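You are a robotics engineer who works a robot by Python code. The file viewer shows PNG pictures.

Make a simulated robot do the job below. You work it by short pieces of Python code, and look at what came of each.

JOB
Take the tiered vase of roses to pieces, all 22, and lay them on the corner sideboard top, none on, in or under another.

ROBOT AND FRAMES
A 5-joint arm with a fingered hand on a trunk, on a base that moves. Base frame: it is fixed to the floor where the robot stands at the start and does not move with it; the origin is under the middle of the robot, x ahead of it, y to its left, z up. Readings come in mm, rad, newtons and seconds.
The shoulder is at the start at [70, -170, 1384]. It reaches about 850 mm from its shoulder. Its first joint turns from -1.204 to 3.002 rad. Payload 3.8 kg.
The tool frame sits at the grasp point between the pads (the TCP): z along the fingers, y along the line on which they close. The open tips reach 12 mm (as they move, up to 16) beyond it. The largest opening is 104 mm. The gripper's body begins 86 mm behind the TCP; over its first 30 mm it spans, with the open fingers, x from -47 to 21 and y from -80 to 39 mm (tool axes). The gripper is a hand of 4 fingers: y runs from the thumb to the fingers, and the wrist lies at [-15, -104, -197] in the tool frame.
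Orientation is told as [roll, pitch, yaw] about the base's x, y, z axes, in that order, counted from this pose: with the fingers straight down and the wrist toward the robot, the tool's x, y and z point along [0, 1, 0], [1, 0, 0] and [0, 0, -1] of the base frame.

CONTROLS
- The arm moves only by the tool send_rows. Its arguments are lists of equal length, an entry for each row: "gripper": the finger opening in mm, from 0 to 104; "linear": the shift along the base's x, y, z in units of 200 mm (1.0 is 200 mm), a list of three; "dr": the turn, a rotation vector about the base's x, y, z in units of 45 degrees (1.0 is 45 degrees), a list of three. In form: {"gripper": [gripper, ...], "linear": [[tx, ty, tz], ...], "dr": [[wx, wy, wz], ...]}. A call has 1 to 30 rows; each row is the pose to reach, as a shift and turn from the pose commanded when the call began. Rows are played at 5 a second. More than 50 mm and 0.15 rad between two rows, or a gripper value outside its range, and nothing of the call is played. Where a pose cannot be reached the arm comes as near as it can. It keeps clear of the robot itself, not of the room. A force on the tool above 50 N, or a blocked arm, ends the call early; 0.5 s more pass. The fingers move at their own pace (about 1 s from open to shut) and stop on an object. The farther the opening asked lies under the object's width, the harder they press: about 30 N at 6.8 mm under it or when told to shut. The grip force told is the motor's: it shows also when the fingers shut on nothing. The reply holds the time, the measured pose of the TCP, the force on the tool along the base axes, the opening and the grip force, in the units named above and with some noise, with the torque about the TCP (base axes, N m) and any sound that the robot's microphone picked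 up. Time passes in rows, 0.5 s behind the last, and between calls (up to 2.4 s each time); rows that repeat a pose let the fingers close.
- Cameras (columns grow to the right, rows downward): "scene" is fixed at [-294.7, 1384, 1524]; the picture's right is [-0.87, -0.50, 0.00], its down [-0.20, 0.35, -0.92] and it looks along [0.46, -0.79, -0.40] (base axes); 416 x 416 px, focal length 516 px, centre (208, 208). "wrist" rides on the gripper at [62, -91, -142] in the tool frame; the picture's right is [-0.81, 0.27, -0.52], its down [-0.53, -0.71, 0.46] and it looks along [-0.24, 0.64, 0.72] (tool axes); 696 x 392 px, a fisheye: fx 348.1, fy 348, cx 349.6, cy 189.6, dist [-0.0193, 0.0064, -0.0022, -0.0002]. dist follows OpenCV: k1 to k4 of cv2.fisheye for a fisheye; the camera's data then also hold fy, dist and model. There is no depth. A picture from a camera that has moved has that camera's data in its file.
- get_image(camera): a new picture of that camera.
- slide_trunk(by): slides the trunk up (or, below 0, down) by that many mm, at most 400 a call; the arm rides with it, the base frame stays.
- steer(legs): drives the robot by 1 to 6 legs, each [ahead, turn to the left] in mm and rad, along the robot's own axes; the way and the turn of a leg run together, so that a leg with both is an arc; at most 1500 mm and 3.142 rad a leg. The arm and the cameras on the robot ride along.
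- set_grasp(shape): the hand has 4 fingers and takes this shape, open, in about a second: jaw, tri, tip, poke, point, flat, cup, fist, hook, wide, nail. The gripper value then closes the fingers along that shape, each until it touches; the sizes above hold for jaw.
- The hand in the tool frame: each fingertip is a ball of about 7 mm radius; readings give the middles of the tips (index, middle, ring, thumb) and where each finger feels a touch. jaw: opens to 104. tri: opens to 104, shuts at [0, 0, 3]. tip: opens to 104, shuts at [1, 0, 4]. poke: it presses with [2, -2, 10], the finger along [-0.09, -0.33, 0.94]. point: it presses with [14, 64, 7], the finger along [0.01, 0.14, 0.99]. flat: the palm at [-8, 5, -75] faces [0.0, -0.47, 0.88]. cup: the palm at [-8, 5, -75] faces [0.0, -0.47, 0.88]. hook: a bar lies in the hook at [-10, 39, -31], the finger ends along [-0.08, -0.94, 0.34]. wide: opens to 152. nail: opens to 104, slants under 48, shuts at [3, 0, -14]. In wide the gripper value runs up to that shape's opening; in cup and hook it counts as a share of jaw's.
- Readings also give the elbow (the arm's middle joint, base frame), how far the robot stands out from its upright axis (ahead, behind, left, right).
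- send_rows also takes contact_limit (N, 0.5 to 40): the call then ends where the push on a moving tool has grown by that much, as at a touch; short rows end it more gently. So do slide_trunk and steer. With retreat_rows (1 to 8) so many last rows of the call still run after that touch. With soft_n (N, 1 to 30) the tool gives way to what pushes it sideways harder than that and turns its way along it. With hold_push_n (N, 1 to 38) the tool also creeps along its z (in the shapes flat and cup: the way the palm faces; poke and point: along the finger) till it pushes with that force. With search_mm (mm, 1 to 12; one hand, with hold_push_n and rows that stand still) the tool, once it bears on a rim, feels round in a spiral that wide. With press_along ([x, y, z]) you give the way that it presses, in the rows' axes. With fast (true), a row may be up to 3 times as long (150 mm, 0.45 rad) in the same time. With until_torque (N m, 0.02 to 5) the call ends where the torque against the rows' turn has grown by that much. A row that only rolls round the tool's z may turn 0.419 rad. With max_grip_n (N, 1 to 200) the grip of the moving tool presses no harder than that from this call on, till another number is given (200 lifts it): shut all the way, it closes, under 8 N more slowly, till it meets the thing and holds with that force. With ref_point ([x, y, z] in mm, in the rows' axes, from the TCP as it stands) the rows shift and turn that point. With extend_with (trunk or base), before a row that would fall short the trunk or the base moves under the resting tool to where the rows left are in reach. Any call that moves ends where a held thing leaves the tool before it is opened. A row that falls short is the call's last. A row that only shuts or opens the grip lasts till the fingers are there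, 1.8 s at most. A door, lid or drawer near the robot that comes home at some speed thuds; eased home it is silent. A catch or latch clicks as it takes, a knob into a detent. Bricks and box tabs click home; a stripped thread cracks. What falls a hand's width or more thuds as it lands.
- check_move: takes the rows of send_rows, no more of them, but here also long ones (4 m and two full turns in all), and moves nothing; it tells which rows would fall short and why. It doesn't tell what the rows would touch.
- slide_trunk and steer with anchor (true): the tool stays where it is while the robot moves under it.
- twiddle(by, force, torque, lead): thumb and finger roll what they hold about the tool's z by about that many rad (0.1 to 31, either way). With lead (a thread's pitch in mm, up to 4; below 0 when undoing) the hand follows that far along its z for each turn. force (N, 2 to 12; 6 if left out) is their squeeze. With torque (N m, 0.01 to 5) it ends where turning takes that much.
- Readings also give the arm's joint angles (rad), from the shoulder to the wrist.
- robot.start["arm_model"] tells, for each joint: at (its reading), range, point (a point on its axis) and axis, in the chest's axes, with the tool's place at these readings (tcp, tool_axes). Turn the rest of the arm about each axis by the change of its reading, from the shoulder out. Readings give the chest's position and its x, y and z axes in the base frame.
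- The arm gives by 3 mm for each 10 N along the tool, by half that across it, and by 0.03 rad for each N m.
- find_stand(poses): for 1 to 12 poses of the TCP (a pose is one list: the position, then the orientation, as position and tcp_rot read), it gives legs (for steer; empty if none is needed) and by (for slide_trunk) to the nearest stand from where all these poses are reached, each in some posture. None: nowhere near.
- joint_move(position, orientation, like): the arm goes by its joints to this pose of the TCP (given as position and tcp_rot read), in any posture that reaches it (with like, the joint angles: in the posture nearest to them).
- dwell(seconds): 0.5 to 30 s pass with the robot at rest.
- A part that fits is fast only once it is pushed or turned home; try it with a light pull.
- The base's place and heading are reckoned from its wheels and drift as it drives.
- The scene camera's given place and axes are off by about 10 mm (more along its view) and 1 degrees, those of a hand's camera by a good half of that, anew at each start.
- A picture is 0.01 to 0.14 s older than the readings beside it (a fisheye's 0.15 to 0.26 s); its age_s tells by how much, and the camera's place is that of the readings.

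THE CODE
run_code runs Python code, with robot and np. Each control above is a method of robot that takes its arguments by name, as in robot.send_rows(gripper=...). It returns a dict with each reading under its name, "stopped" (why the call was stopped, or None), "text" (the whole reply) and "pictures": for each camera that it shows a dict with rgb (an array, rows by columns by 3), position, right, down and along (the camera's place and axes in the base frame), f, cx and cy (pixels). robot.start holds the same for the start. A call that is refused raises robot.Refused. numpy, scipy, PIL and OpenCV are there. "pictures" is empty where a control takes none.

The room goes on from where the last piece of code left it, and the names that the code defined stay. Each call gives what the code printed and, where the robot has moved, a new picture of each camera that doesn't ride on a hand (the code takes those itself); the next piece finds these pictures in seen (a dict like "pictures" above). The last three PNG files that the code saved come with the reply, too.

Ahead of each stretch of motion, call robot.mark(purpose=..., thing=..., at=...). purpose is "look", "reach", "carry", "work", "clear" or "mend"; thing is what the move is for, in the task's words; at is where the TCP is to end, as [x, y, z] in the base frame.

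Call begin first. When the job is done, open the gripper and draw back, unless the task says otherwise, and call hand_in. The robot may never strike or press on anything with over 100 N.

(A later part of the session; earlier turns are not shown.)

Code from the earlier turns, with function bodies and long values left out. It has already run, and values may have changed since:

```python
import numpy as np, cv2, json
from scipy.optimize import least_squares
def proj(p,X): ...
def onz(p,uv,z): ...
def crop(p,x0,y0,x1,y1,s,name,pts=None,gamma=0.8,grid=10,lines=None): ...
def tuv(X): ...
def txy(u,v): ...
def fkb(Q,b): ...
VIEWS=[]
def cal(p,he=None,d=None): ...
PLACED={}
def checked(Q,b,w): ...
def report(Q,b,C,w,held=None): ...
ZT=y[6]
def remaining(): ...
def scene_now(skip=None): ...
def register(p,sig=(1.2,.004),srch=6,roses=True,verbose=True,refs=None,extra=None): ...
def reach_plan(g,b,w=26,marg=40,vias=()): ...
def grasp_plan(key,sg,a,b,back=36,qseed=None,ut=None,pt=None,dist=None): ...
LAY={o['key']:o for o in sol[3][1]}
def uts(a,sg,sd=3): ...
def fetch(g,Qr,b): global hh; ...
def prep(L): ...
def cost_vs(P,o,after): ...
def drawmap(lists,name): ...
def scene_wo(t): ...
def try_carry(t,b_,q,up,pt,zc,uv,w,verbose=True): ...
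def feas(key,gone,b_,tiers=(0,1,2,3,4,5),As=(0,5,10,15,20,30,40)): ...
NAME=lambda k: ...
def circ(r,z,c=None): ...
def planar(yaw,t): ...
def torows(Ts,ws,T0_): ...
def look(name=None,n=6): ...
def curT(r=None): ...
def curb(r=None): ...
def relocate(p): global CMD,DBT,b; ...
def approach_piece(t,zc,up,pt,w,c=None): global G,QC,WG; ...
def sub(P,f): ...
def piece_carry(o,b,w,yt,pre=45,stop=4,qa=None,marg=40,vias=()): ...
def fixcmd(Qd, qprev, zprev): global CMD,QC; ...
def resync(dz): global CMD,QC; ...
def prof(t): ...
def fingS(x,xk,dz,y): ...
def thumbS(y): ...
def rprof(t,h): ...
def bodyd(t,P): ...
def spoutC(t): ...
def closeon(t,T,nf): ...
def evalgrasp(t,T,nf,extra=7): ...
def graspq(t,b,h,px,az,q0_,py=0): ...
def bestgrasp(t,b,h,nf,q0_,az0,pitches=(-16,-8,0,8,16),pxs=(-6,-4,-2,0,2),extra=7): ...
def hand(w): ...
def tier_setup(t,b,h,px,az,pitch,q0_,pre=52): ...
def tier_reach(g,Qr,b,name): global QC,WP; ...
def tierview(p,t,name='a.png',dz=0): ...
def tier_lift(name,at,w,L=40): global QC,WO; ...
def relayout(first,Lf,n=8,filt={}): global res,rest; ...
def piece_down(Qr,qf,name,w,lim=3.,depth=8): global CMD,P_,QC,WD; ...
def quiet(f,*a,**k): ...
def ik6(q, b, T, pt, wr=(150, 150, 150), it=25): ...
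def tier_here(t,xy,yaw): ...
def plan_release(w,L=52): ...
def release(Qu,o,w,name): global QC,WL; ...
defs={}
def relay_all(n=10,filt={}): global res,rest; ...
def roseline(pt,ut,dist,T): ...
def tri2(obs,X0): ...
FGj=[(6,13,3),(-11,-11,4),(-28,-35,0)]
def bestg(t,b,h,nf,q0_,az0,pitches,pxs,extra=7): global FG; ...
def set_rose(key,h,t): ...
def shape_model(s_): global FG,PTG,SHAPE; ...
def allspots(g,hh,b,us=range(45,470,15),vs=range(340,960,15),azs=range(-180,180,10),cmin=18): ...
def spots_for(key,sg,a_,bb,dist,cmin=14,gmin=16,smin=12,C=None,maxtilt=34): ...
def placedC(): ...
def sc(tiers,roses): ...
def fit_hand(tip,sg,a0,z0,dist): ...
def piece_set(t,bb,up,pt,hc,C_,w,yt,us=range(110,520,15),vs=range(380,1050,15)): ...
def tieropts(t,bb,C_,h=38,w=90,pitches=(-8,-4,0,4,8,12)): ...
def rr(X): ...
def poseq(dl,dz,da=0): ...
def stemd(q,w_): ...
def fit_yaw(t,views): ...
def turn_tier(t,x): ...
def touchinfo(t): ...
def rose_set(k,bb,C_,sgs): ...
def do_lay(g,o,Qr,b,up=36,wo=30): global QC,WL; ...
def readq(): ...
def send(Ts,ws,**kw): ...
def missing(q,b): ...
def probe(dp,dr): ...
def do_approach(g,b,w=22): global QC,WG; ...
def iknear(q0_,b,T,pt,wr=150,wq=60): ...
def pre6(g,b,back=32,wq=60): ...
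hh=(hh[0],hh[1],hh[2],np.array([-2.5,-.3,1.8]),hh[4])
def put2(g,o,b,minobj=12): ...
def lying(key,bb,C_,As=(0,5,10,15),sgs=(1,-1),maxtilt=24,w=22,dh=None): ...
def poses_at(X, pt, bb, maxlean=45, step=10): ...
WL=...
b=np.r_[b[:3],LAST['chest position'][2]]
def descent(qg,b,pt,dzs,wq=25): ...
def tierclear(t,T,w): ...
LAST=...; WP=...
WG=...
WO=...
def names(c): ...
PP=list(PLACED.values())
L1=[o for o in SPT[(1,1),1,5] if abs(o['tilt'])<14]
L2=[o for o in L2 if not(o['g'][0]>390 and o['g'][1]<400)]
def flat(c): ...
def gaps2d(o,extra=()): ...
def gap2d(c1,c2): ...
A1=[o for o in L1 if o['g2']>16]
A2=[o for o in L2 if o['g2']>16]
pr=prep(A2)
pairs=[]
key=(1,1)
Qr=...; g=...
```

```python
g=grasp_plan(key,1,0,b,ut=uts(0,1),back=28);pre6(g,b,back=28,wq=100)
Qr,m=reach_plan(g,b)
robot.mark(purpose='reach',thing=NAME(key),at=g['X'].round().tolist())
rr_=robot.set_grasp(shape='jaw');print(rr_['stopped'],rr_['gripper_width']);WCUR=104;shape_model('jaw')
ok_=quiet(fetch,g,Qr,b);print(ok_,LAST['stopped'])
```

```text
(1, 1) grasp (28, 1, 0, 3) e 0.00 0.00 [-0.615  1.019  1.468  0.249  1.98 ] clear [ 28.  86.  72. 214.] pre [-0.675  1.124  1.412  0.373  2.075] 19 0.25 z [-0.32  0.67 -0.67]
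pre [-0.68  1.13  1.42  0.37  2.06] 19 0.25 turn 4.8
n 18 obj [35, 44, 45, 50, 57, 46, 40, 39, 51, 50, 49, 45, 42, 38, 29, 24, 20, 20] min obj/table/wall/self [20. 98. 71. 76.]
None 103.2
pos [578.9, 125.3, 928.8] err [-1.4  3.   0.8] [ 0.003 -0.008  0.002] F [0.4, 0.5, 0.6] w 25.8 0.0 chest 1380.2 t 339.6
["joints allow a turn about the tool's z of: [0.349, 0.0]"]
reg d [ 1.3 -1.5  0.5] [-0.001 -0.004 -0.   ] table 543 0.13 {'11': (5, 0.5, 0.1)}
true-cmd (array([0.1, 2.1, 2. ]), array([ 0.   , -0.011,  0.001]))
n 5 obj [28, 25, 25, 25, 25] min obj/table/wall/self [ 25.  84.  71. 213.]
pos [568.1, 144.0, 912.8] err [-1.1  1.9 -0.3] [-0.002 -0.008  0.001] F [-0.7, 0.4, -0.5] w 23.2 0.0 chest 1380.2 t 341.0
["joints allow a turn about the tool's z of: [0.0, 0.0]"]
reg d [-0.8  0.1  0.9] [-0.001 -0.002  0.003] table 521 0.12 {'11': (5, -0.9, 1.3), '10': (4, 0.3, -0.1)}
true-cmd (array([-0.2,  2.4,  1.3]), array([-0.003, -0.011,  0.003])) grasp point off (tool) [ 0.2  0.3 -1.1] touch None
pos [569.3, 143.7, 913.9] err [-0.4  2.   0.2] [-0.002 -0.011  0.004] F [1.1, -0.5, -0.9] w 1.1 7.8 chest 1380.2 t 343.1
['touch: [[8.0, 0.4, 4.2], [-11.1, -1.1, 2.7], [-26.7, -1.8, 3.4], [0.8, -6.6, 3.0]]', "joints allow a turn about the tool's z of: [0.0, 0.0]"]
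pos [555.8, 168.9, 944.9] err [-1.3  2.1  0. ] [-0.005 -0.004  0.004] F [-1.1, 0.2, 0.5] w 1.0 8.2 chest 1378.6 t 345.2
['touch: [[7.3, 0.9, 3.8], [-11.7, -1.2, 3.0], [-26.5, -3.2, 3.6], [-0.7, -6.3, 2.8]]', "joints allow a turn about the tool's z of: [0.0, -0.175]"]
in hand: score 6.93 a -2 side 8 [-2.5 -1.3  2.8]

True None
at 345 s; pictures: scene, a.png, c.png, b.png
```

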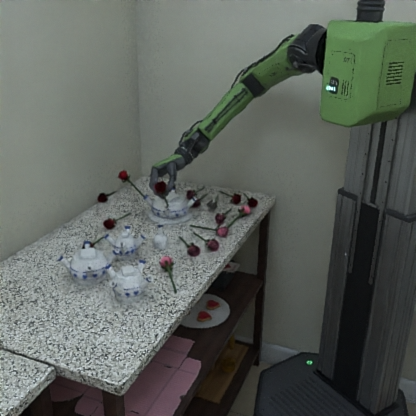

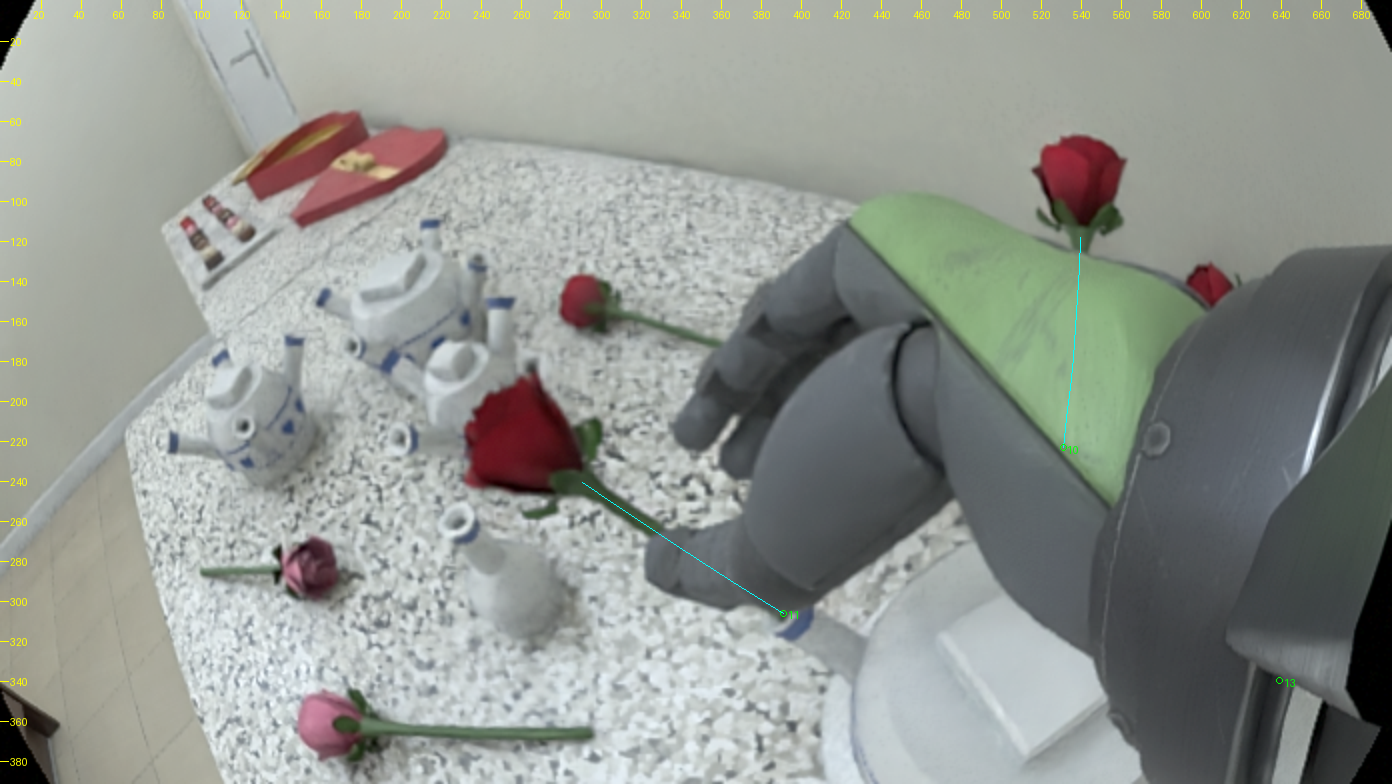

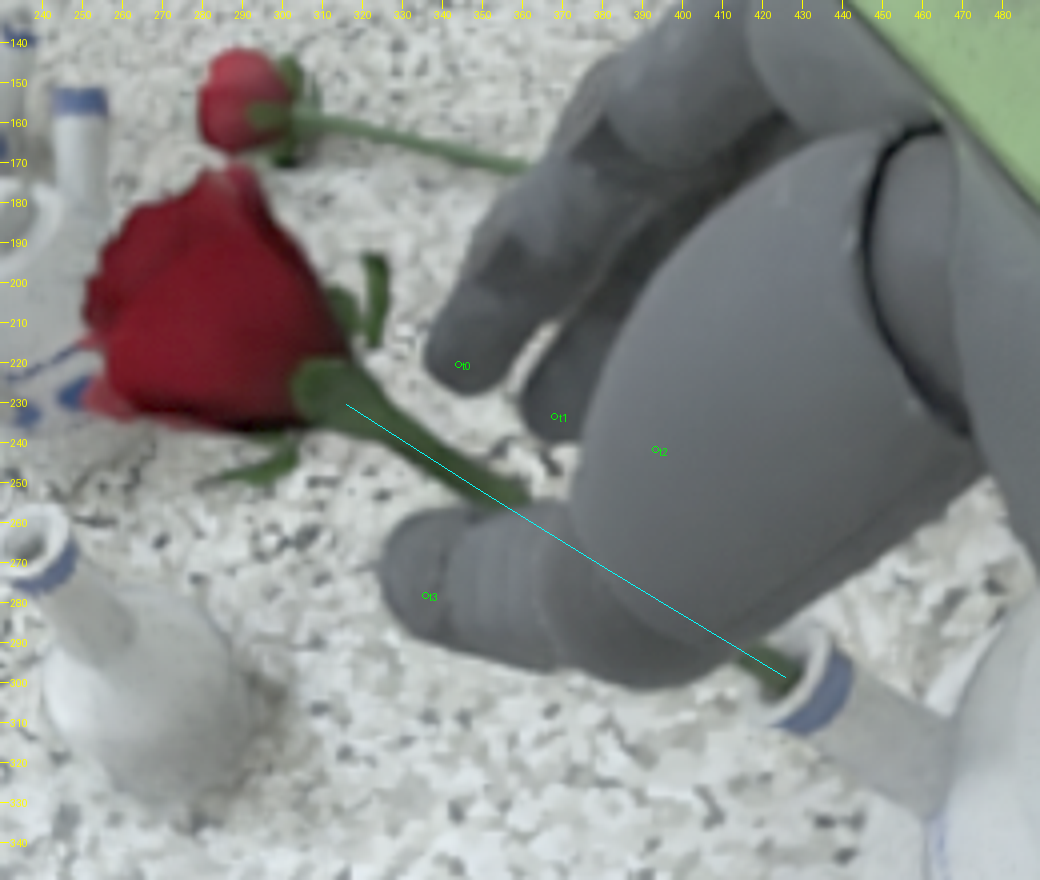

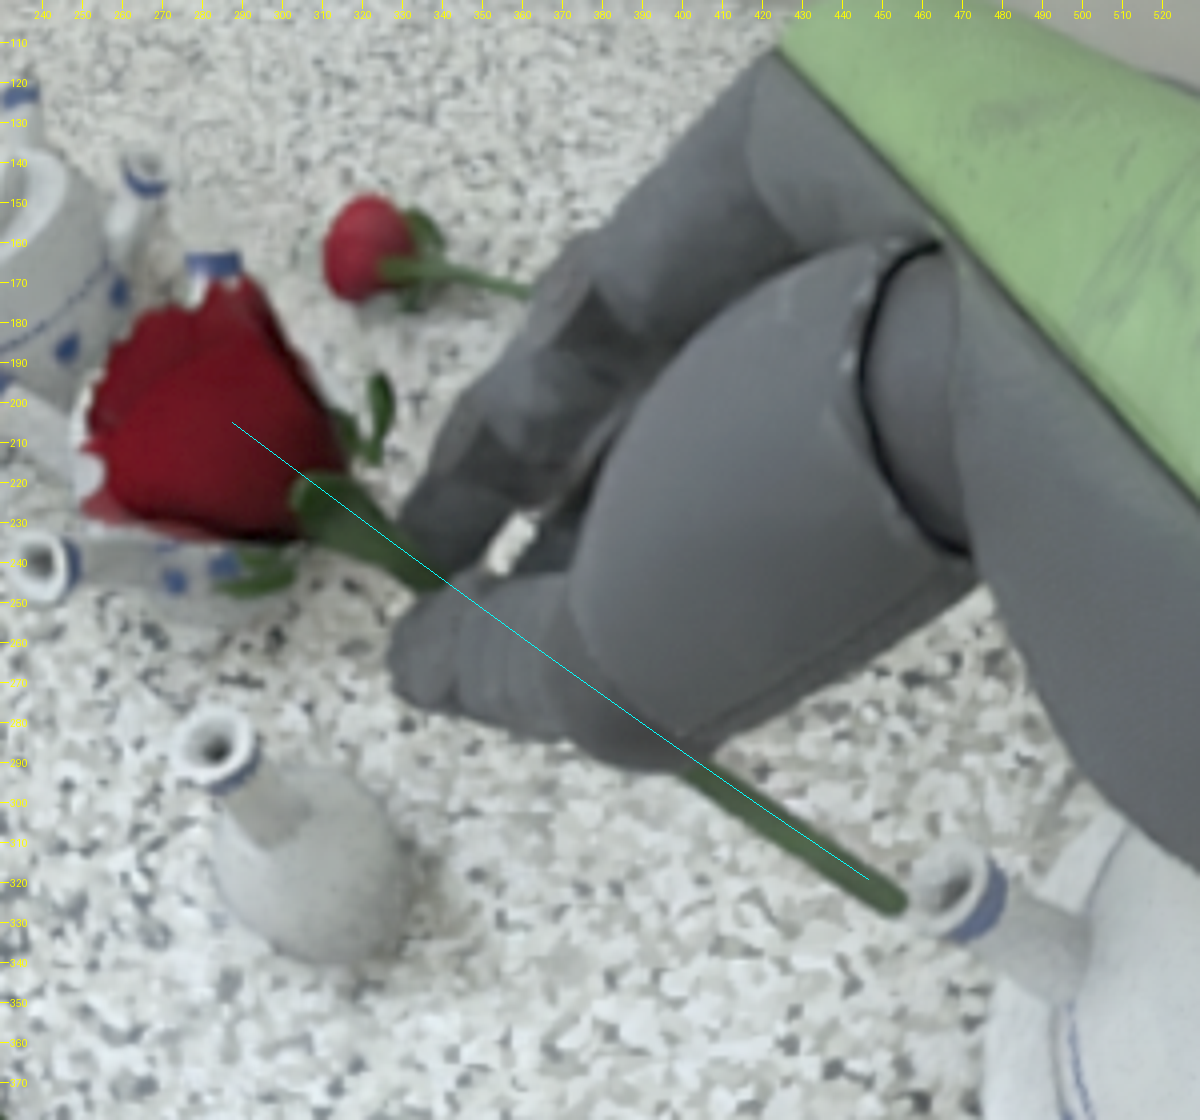

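```python
def pickspot(g,hh,c0,extra=(),du=range(-20,25,5),dv=range(-20,25,5),da=range(-20,25,5)):
    LL=allspots(g,hh,b,us=[c0[0]+d for d in du],vs=[c0[1]+d for d in dv],azs=[c0[2]+d for d in da],cmin=14)
    for o in LL:
        o['g2']=gaps2d(o,extra)[0];o['sc']=min(o['g2'],32)+.7*min(o['c'],26)-.4*abs(o['tilt'])-.5*max(0,o['drop']-6)
    LL.sort(key=lambda o:-o['sc'])
    for o in LL[:6]:print(o['g'],o['q'].round(2),'g2 %.0f c %.0f tilt %.0f drop %.0f'%(o['g2'],o['c'],o['tilt'],o['drop']))
    return LL
LL=pickspot(g,hh,(330,550,80),extra=[LAY[1,0]])
```

```text
573
[330. 545.  80.] [ 0.17  0.51  1.17 -0.9   1.08] g2 29 c 23 tilt 1 drop 4
[330. 540.  80.] [ 0.15  0.52  1.18 -0.89  1.09] g2 27 c 24 tilt 1 drop 4
[330. 535.  75.] [ 0.17  0.52  1.17 -0.95  1.16] g2 27 c 23 tilt -1 drop 4
[330. 550.  80.] [ 0.18  0.5   1.16 -0.9   1.08] g2 28 c 22 tilt 1 drop 4
[330. 530.  75.] [ 0.15  0.53  1.18 -0.95  1.17] g2 26 c 24 tilt -0 drop 4
[330. 540.  75.] [ 0.18  0.51  1.16 -0.95  1.15] g2 27 c 23 tilt -1 drop 4
at 345 s; pictures: none, as the robot has not moved
```

```python
o=LL[0];o['key']=key
print(put2(g,o,b,minobj=8),LAST['stopped'])
```

```text
n 9 obj [14, 31, 42, 52, 51, 44, 44, 42, 34] min obj/table/wall/self [ 14.  33.  77. 138.]
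[[237, 499, 147], [256, 515, 145], [275, 522, 135], [293, 527, 122], [310, 530, 108], [324, 532, 95], [334, 535, 82], [338, 539, 67], [331, 547, 52], [331, 547, 36], [331, 547, 26], [331, 547, 22]] q2max 1.1
pos [648.4, 242.1, 822.8] err [-1.4  1.4 -0.9] [-0.003 -0.003  0.006] F [0.2, 0.2, -0.6] w 1.3 8.0 chest 1380.4 t 347.9
['touch: [[6.4, 1.1, 3.6], [-11.1, -1.2, 3.4], [-26.9, -2.8, 3.5], [-0.1, -5.6, 3.2]]', "joints allow a turn about the tool's z of: [0.0, 0.0]"]
pos [648.0, 243.4, 860.4] err [-1.7  2.7  0.7] [-0.002  0.001 -0.   ] F [0.9, -0.1, -0.5] w 31.6 0.1 chest 1380.4 t 350.3
["joints allow a turn about the tool's z of: [0.0, 0.0]"]
reg d [ 1.1 -0.4  0.6] [0.002 0.001 0.003] table 395 0.14 {}

True None
at 350 s; pictures: scene, l.png
```

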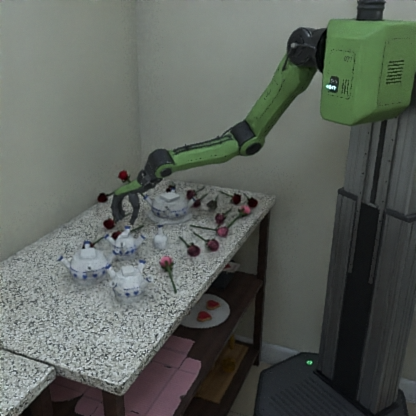

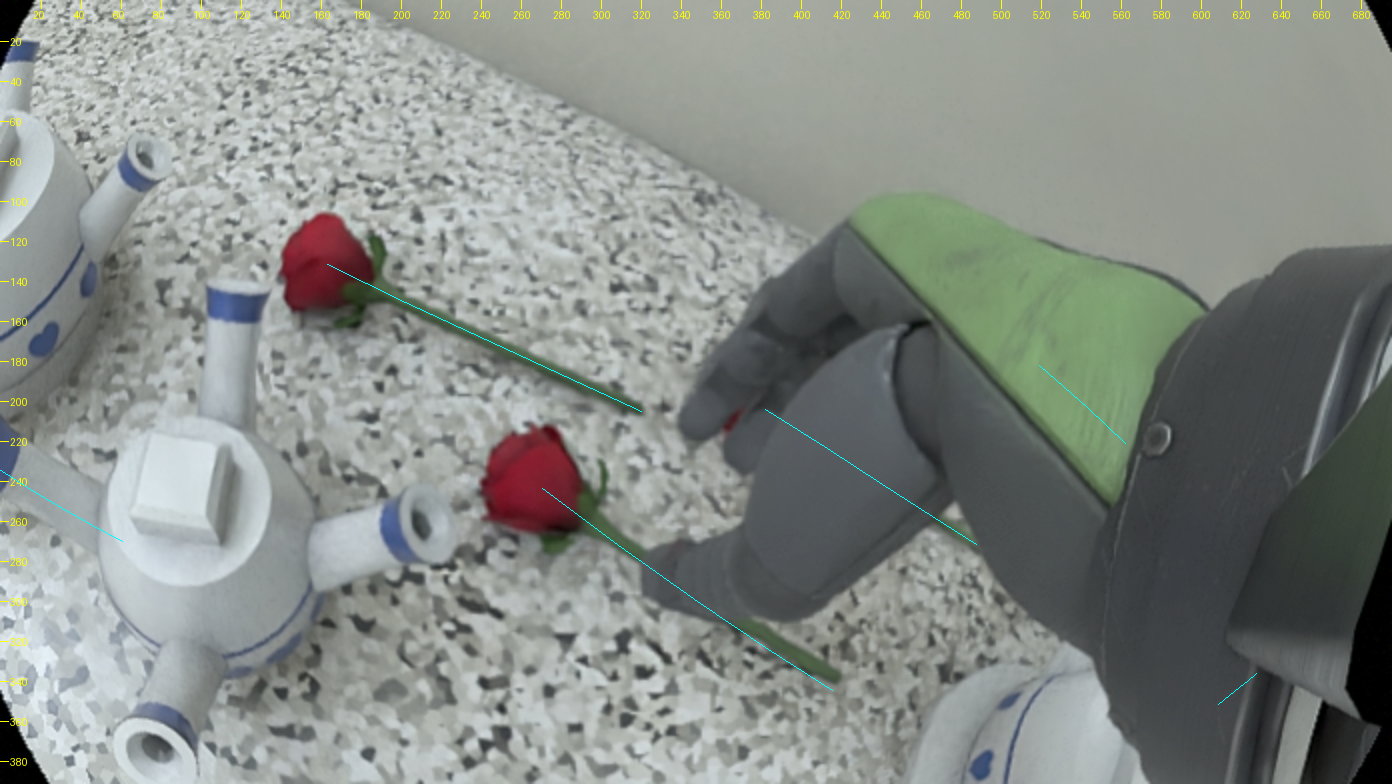

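```python
print(WCUR,LAST['gripper_width'],remaining())
key=(1,0)
for a_ in(5,10):
    g=grasp_plan(key,1,a_,b,ut=uts(a_,1),back=30);pre6(g,b,back=30,wq=100)
    Qr,m=reach_plan(g,b);print(a_,'max q2',Qr[:,1].max().round(2));print(np.c_[tuv(fkb(Qr,b)[1]),fkb(Qr,b)[1][:,2]-ZT].round().astype(int).tolist())
```

```text
34 31.6 [(1, 0)]
(1, 0) grasp (27, 1, 5, 4) e 0.02 0.00 [-0.27   0.903  1.455 -0.958  2.656] clear [ 28.  83. 127. 199.] pre [-0.395  0.974  1.589 -1.051  2.78 ] 22 0.25 z [ 0.47  0.53 -0.71]
pre [-0.39  0.97  1.59 -1.05  2.74] 21 0.25 turn 2.9
n 13 obj [33, 48, 56, 57, 50, 44, 40, 40, 40, 32, 25, 23, 22] min obj/table/wall/self [ 22.  49. 104. 142.]
5 max q2 0.97
[[331, 540, 62], [331, 526, 69], [330, 511, 76], [329, 496, 84], [329, 479, 92], [328, 462, 101], [328, 443, 112], [330, 420, 124], [337, 393, 134], [358, 373, 133], [370, 368, 128], [376, 367, 126], [377, 367, 126]]
(1, 0) grasp (28, 1, 10, 2) e 0.01 0.00 [-0.166  0.854  1.44  -1.143  2.519] clear [ 28.  86. 149. 192.] pre [-0.263  0.899  1.577 -1.262  2.608] 22 0.25 z [ 0.47  0.41 -0.78]
pre [-0.27  0.91  1.58 -1.25  2.58] 21 0.25 turn 2.9
n 12 obj [45, 53, 45, 40, 41, 42, 39, 34, 28, 24, 22, 22] min obj/table/wall/self [ 22.  55. 127. 147.]
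10 max q2 0.91
[[331, 528, 67], [328, 490, 86], [324, 454, 106], [323, 426, 121], [325, 408, 129], [330, 395, 133], [338, 385, 135], [349, 378, 133], [361, 373, 130], [370, 371, 128], [374, 370, 127], [375, 370, 126]]
at 350 s; pictures: none, as the robot has not moved
```

```python
ok_=quiet(fetch,g,Qr,b);print(ok_,LAST['stopped'])
```

```text
pos [715.3, 73.6, 928.4] err [-1.7  2.6  0.5] [-0.005  0.002  0.002] F [-0.1, -0.1, 1.2] w 25.8 0.0 chest 1380.4 t 352.9
["joints allow a turn about the tool's z of: [0.0, 0.0]"]
reg d [1.6 1.6 1.1] [-0.002  0.006  0.005] table 46 0.21 {'10': (7, -0.3, 0.2)}
true-cmd (array([-0.5,  3.6,  2.2]), array([-0.006,  0.01 ,  0.006]))
n 5 obj [33, 29, 28, 28, 28] min obj/table/wall/self [ 28.  83. 131. 193.]
pos [738.3, 85.5, 913.4] err [-0.4  2.   1.7] [-0.01   0.005  0.002] F [0.0, 0.1, -0.3] w 22.6 0.2 chest 1380.4 t 354.3
["joints allow a turn about the tool's z of: [0.0, 0.0]"]
reg d [0.3 0.9 0.9] [ 0.003 -0.     0.003] table 60 0.25 {'10': (5, -1.3, -1.0)}
true-cmd (array([0.3, 3.9, 1.9]), array([-0.008,  0.005,  0.004])) grasp point off (tool) [-0.4 -0.5 -0.8] touch None
pos [736.2, 86.5, 912.9] err [-1.9  3.1  0.7] [-0.005  0.003  0.006] F [0.8, -0.1, -0.2] w 0.0 8.0 chest 1380.5 t 355.9
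['touch: [[4.0, 1.8, 3.2], [-10.8, 1.4, 4.6], [-25.8, -1.8, 5.5], [0.5, -4.0, 1.4]]', "joints allow a turn about the tool's z of: [0.0, 0.0]"]
pos [762.5, 98.2, 944.8] err [-0.5  2.1  1.2] [-0.003  0.002  0.005] F [0.6, 0.0, -0.5] w 1.3 8.8 chest 1380.4 t 358.0
['touch: [[6.2, 3.3, 2.0], [-9.8, 1.3, 5.0], -, [0.2, -3.4, 2.0]]', "joints allow a turn about the tool's z of: [0.0, 0.0]"]
in hand: score 7.62 a 11 side 8 [-2.5 -1.3  1.3]

True None
at 358 s; pictures: scene, a.png, c.png, b.png
```

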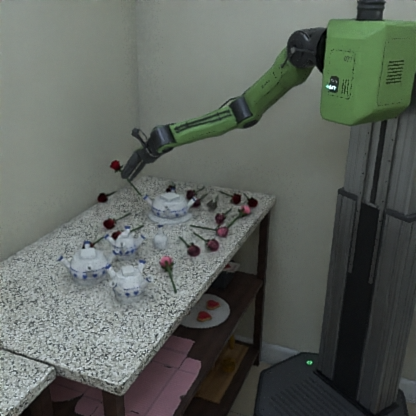

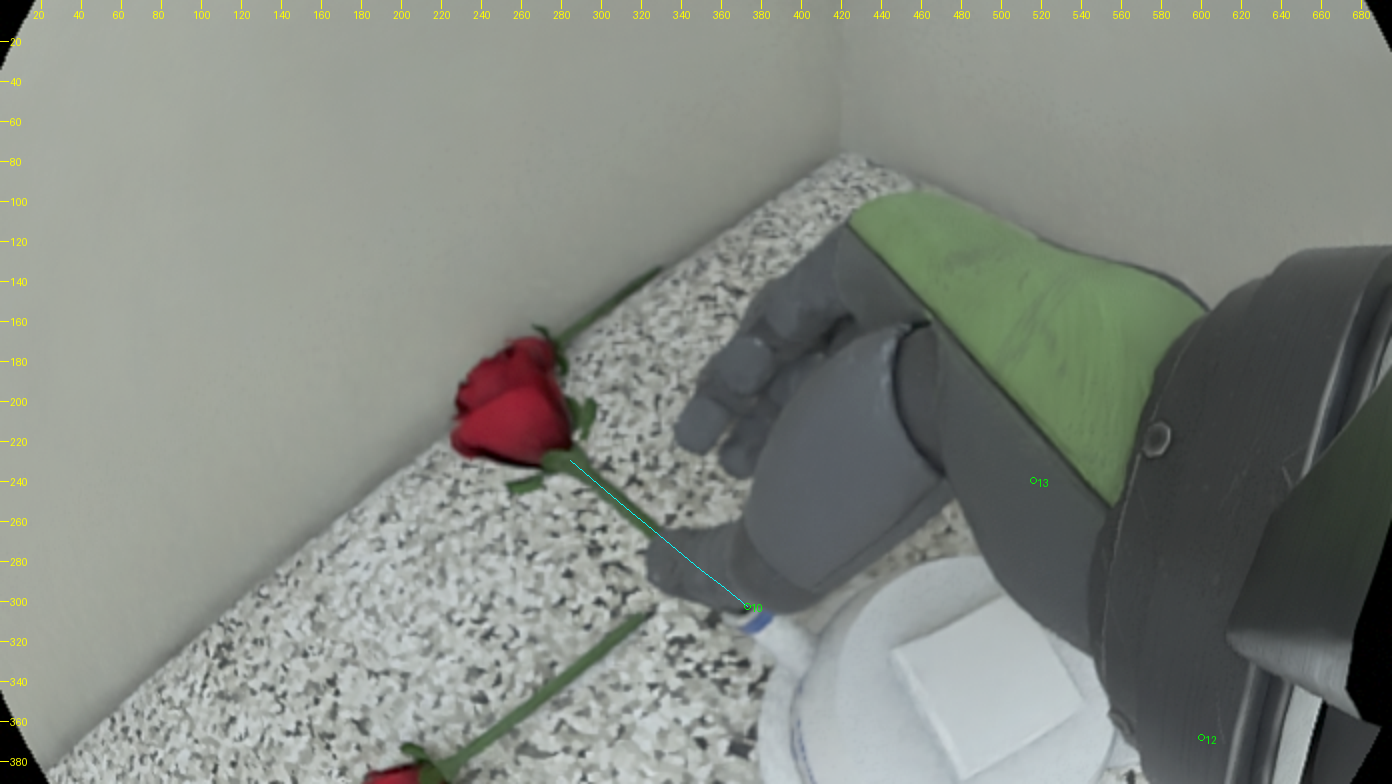

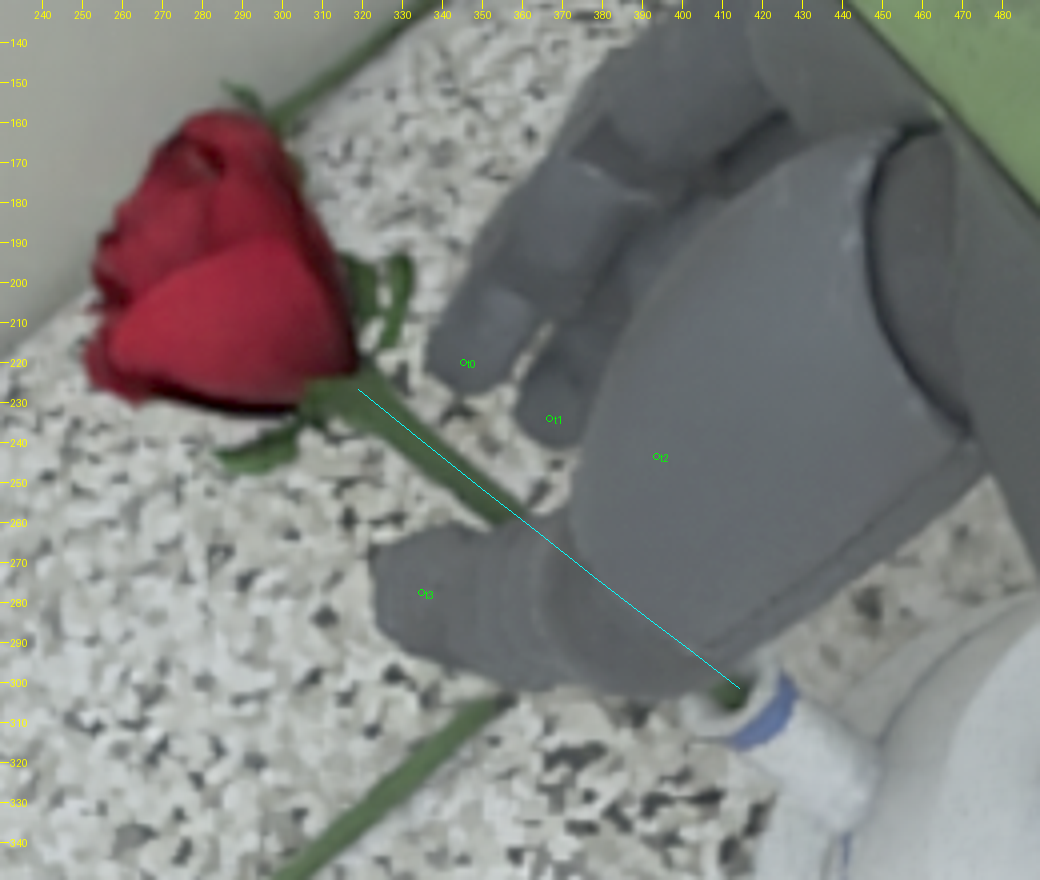

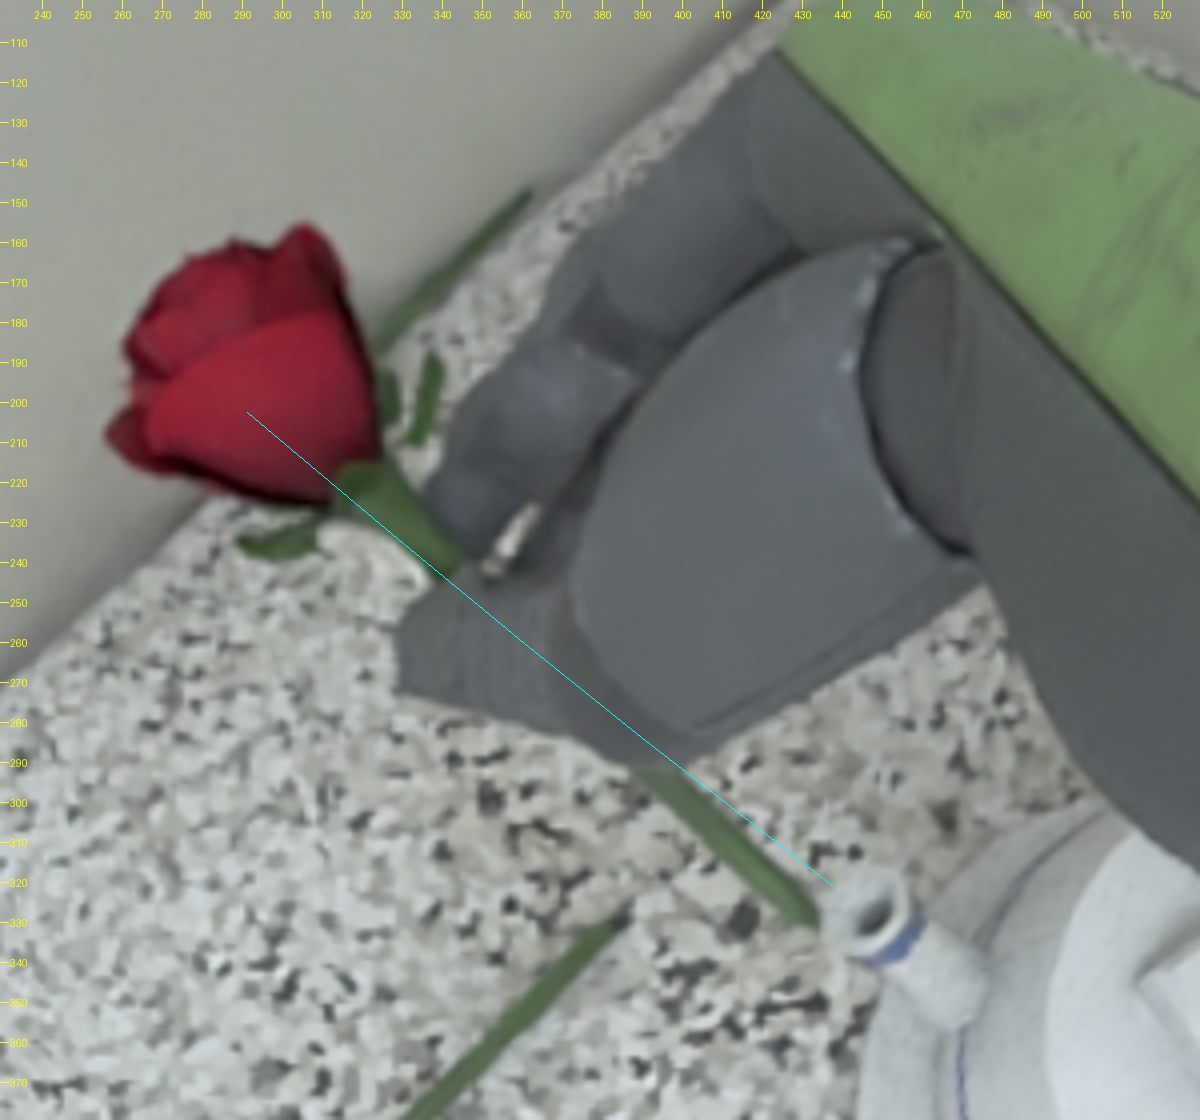

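```python
V23=[WP,WG,WO]
LL=pickspot(g,hh,(255,505,60))
```

```text
397
[250. 505.  60.] [ 0.11  0.47  1.35 -1.41  1.27] g2 30 c 27 tilt -10 drop 4
[250. 505.  55.] [ 0.13  0.47  1.33 -1.45  1.34] g2 30 c 26 tilt -11 drop 4
[250. 500.  60.] [ 0.1   0.48  1.37 -1.41  1.28] g2 29 c 27 tilt -10 drop 4
[250. 510.  55.] [ 0.15  0.46  1.32 -1.45  1.33] g2 30 c 23 tilt -11 drop 4
[255. 505.  60.] [ 0.12  0.47  1.33 -1.4   1.27] g2 27 c 26 tilt -10 drop 4
[255. 510.  60.] [ 0.14  0.47  1.32 -1.41  1.26] g2 28 c 25 tilt -10 drop 4
at 358 s; pictures: none, as the robot has not moved
```

```python
o=LL[0];o['key']=key
print(put2(g,o,b,minobj=8),LAST['stopped'])
```

```text
n 11 obj [19, 43, 43, 42, 42, 43, 43, 42, 40, 38, 32] min obj/table/wall/self [ 19.  33. 111. 129.]
[[412, 406, 137], [386, 437, 124], [358, 465, 112], [333, 486, 102], [317, 496, 95], [305, 503, 90], [293, 509, 85], [283, 513, 79], [273, 515, 72], [262, 513, 61], [252, 507, 50], [252, 507, 33], [252, 507, 24], [252, 507, 20]] q2max 0.83
pos [575.6, 191.8, 821.6] err [-1.3  1.5  0.2] [-0.    -0.001  0.005] F [-0.3, -0.2, 0.6] w 1.0 7.5 chest 1380.4 t 361.0
['touch: [[5.8, 2.7, 1.1], [-9.0, 1.4, 5.3], -, [0.1, -4.8, 1.7]]', "joints allow a turn about the tool's z of: [0.0, 0.0]"]
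pos [575.5, 191.0, 858.5] err [-1.4  0.7  1. ] [-0.    -0.002  0.01 ] F [0.3, -0.2, 0.0] w 32.8 0.1 chest 1380.4 t 363.4
["joints allow a turn about the tool's z of: [0.0, 0.0]"]
reg d [0.8 0.8 2. ] [0.    0.001 0.004] table 241 0.25 {}

True None
at 363 s; pictures: scene, l.png
```

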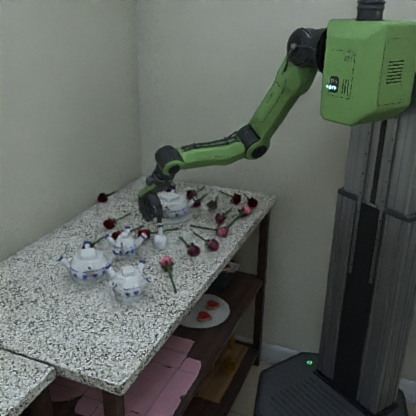

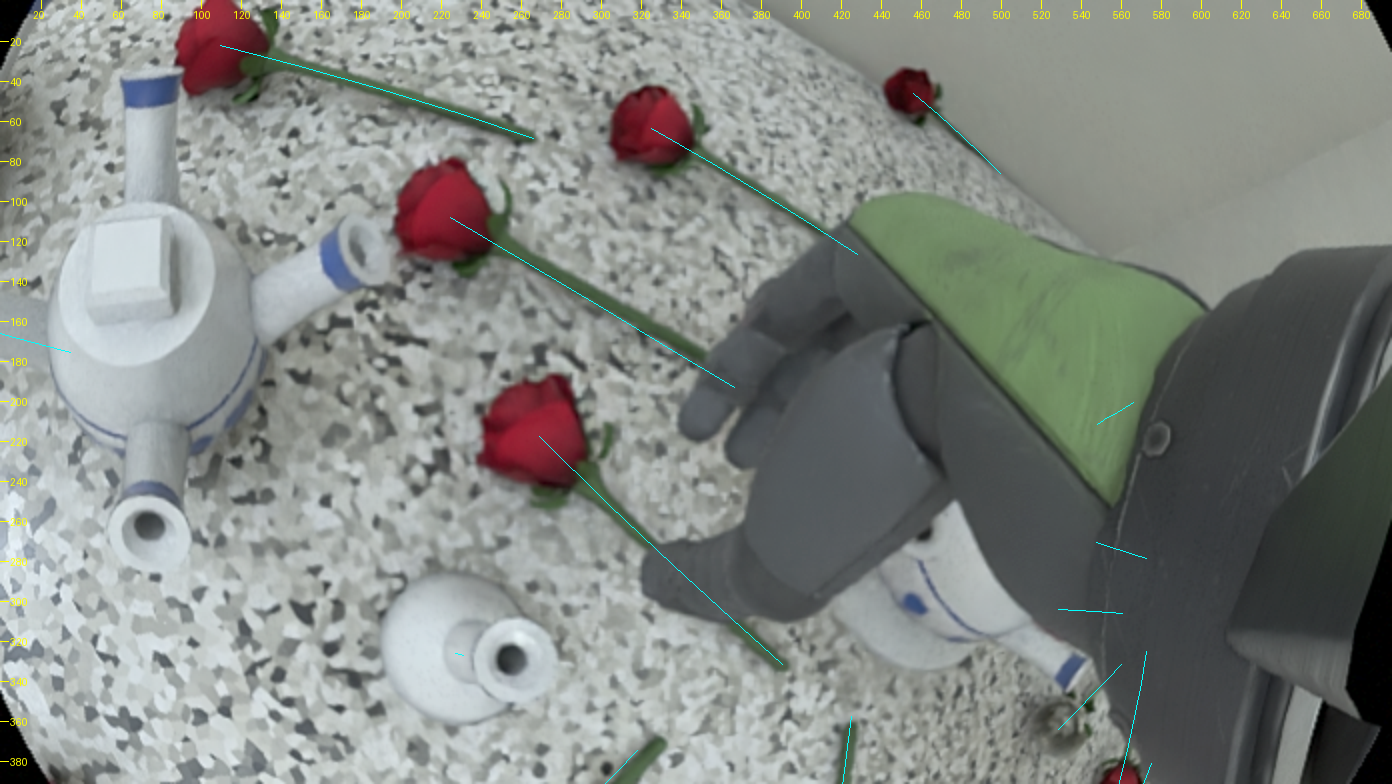

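```python
print(defs['crop'][-1][1]); print(defs['look'][-1][1]); print(defs['cal'][-1][1]); print(defs['register'][-1][1]); print(defs['envd'][-1][1])
c23=PLACED[2,3]['caps'];print(np.c_[tuv(c23[:,:3]),c23[:,2]-ZT,tuv(c23[:,3:6]),c23[:,5]-ZT,c23[:,6]].round(1))
def uvz(u_,v_,z_): return np.r_[np.ravel(txy(u_,v_))[:2],ZT+z_]
edge=np.array([uvz(570,v_,0) for v_ in range(100,500,10)])
WO['d']=WG['d'].copy()
crop(cal(WP),250,110,360,200,10,'a.png',gamma=.7,grid=10,lines=[edge,np.linspace(c23[0,:3],c23[0,3:6],9)])
crop(cal(WO),290,125,400,215,10,'b.png',gamma=.7,grid=10,lines=[edge,np.linspace(c23[0,:3],c23[0,3:6],9)])
crop(cal(WL),420,15,530,105,10,'c.png',gamma=.7,grid=10,lines=[edge])
```

```text
(obs, X0)
[[576.8 201.5  -2.2 560.5 333.   18.    3. ]
 [561.1 328.1  17.2 560.3 335.   18.3  20. ]]
at 363 s; pictures: a.png, b.png, c.png
```

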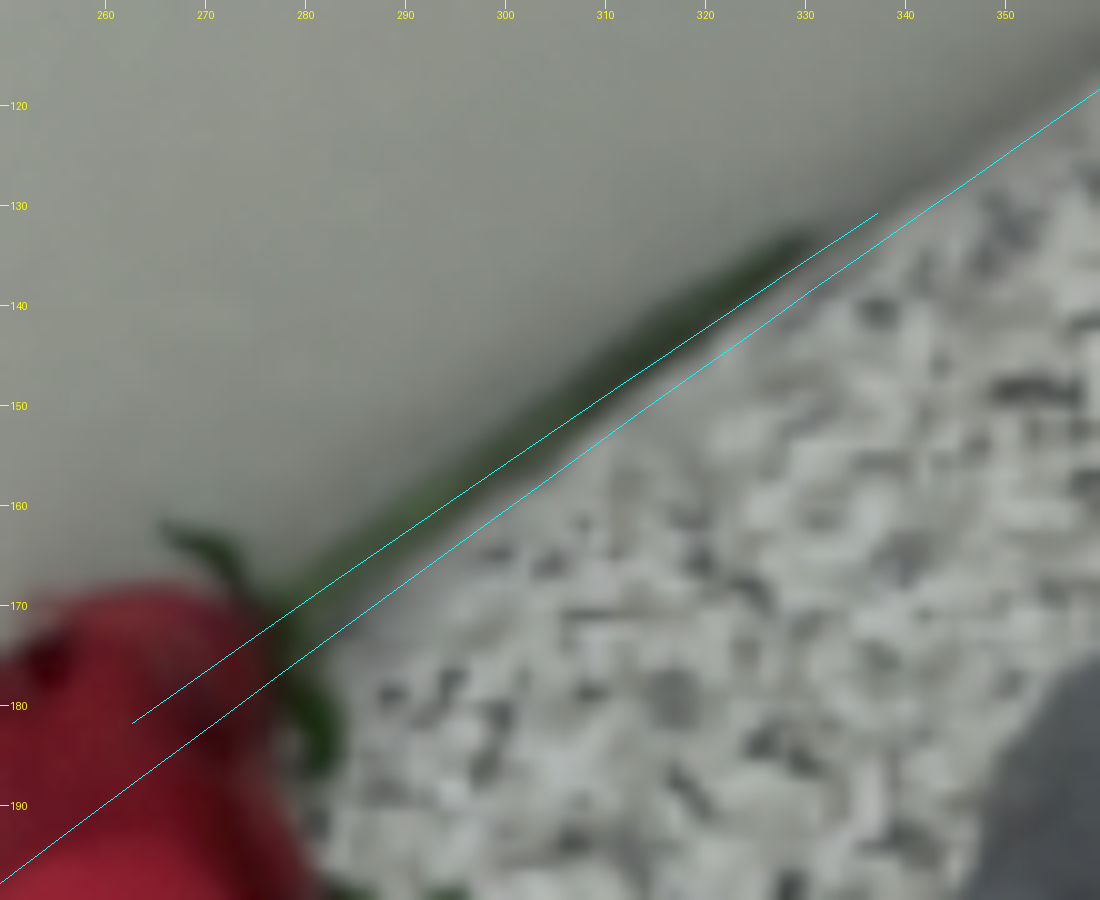

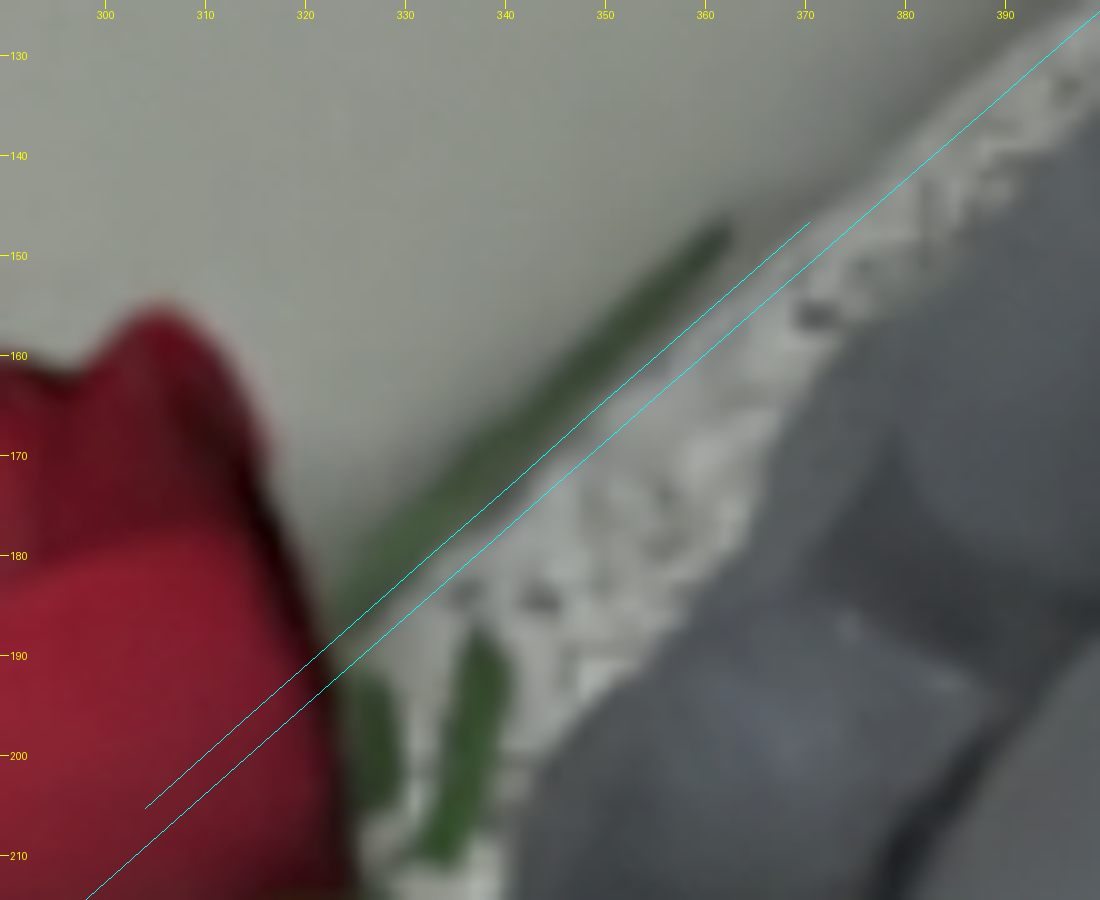

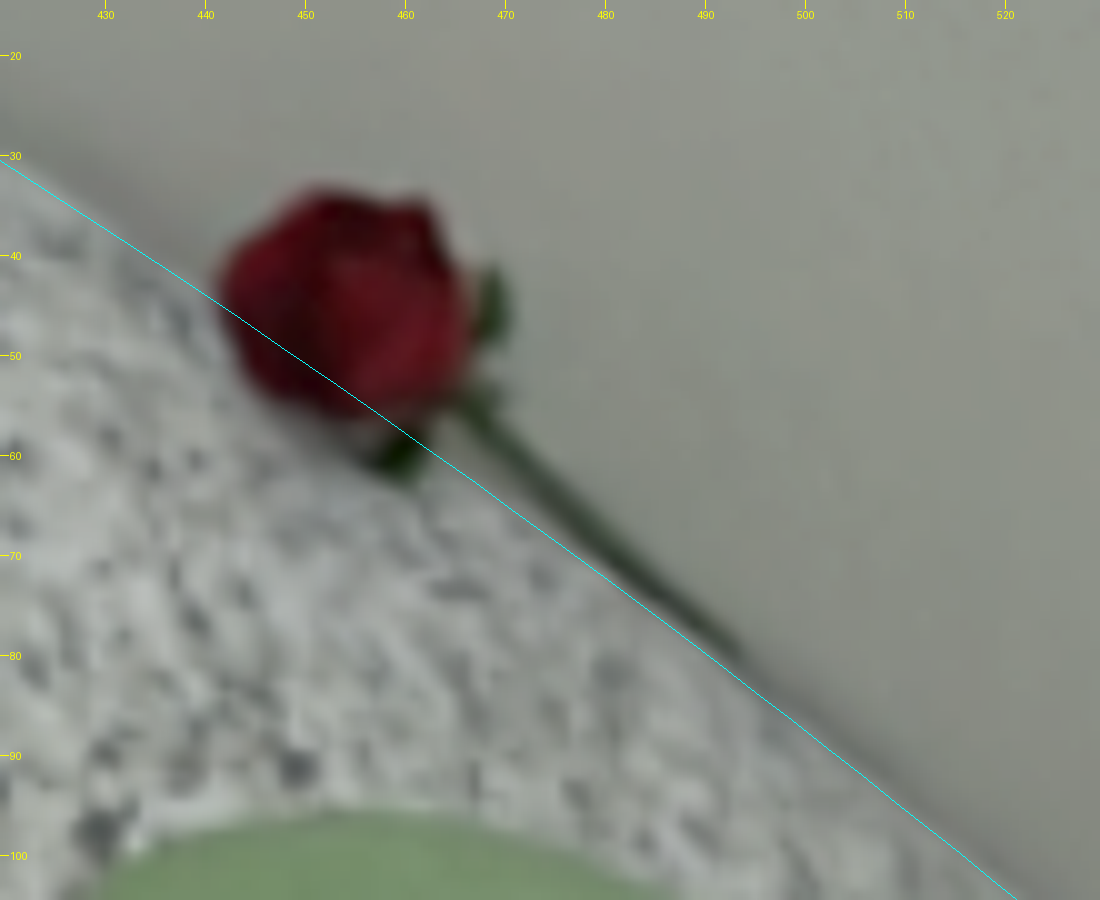

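```python
register(WO,roses=False)
def trip(obs,X0):
    f=least_squares(lambda X:np.concatenate([proj(cal(p),X)[0]-uv for p,uv in obs]),X0);return f.x,f.fun.round(1)
def U3(X): return np.r_[tuv(X)[0],X[2]-ZT].round(1)
tip23,e_=trip([(WP,(330,133.5)),(WO,(361.7,147.5)),(WL,(493.5,80))],uvz(575,215,0));print('tip',U3(tip23),e_)
# rays
for p,uv in [(WP,(330,133.5)),(WO,(361.7,147.5)),(WL,(493.5,80))]:
    print([U3(np.ravel(onz(cal(p),np.array(uv,float),ZT+z))) for z in(0,5)],U3(cal(p)['position']))
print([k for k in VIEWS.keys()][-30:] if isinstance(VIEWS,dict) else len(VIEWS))
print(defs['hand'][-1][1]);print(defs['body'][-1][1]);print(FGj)
```

```text
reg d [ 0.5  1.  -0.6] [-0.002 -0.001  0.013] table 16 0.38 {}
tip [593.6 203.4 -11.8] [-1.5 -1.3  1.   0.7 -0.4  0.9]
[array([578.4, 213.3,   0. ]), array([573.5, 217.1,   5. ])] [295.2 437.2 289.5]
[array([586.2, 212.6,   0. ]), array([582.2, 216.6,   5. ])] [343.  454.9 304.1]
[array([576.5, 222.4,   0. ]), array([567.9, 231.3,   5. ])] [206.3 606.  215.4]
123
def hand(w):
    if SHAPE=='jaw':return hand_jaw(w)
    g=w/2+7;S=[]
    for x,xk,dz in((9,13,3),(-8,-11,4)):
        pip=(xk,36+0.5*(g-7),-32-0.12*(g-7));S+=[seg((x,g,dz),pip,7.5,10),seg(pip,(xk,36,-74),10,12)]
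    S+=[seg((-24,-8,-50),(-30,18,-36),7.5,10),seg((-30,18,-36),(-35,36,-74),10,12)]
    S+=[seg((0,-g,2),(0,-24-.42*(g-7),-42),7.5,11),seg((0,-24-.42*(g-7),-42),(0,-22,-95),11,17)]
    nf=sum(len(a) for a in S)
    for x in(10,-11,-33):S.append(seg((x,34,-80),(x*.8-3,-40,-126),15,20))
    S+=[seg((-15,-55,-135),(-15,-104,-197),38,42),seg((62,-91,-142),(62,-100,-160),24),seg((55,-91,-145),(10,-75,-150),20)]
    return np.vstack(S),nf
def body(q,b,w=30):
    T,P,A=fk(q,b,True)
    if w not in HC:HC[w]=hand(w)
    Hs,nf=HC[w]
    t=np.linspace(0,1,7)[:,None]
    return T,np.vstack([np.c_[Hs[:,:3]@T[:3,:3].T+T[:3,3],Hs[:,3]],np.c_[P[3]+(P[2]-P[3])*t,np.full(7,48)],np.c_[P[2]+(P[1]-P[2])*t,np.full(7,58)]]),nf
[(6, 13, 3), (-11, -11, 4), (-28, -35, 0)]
at 363 s; pictures: none, as the robot has not moved
```

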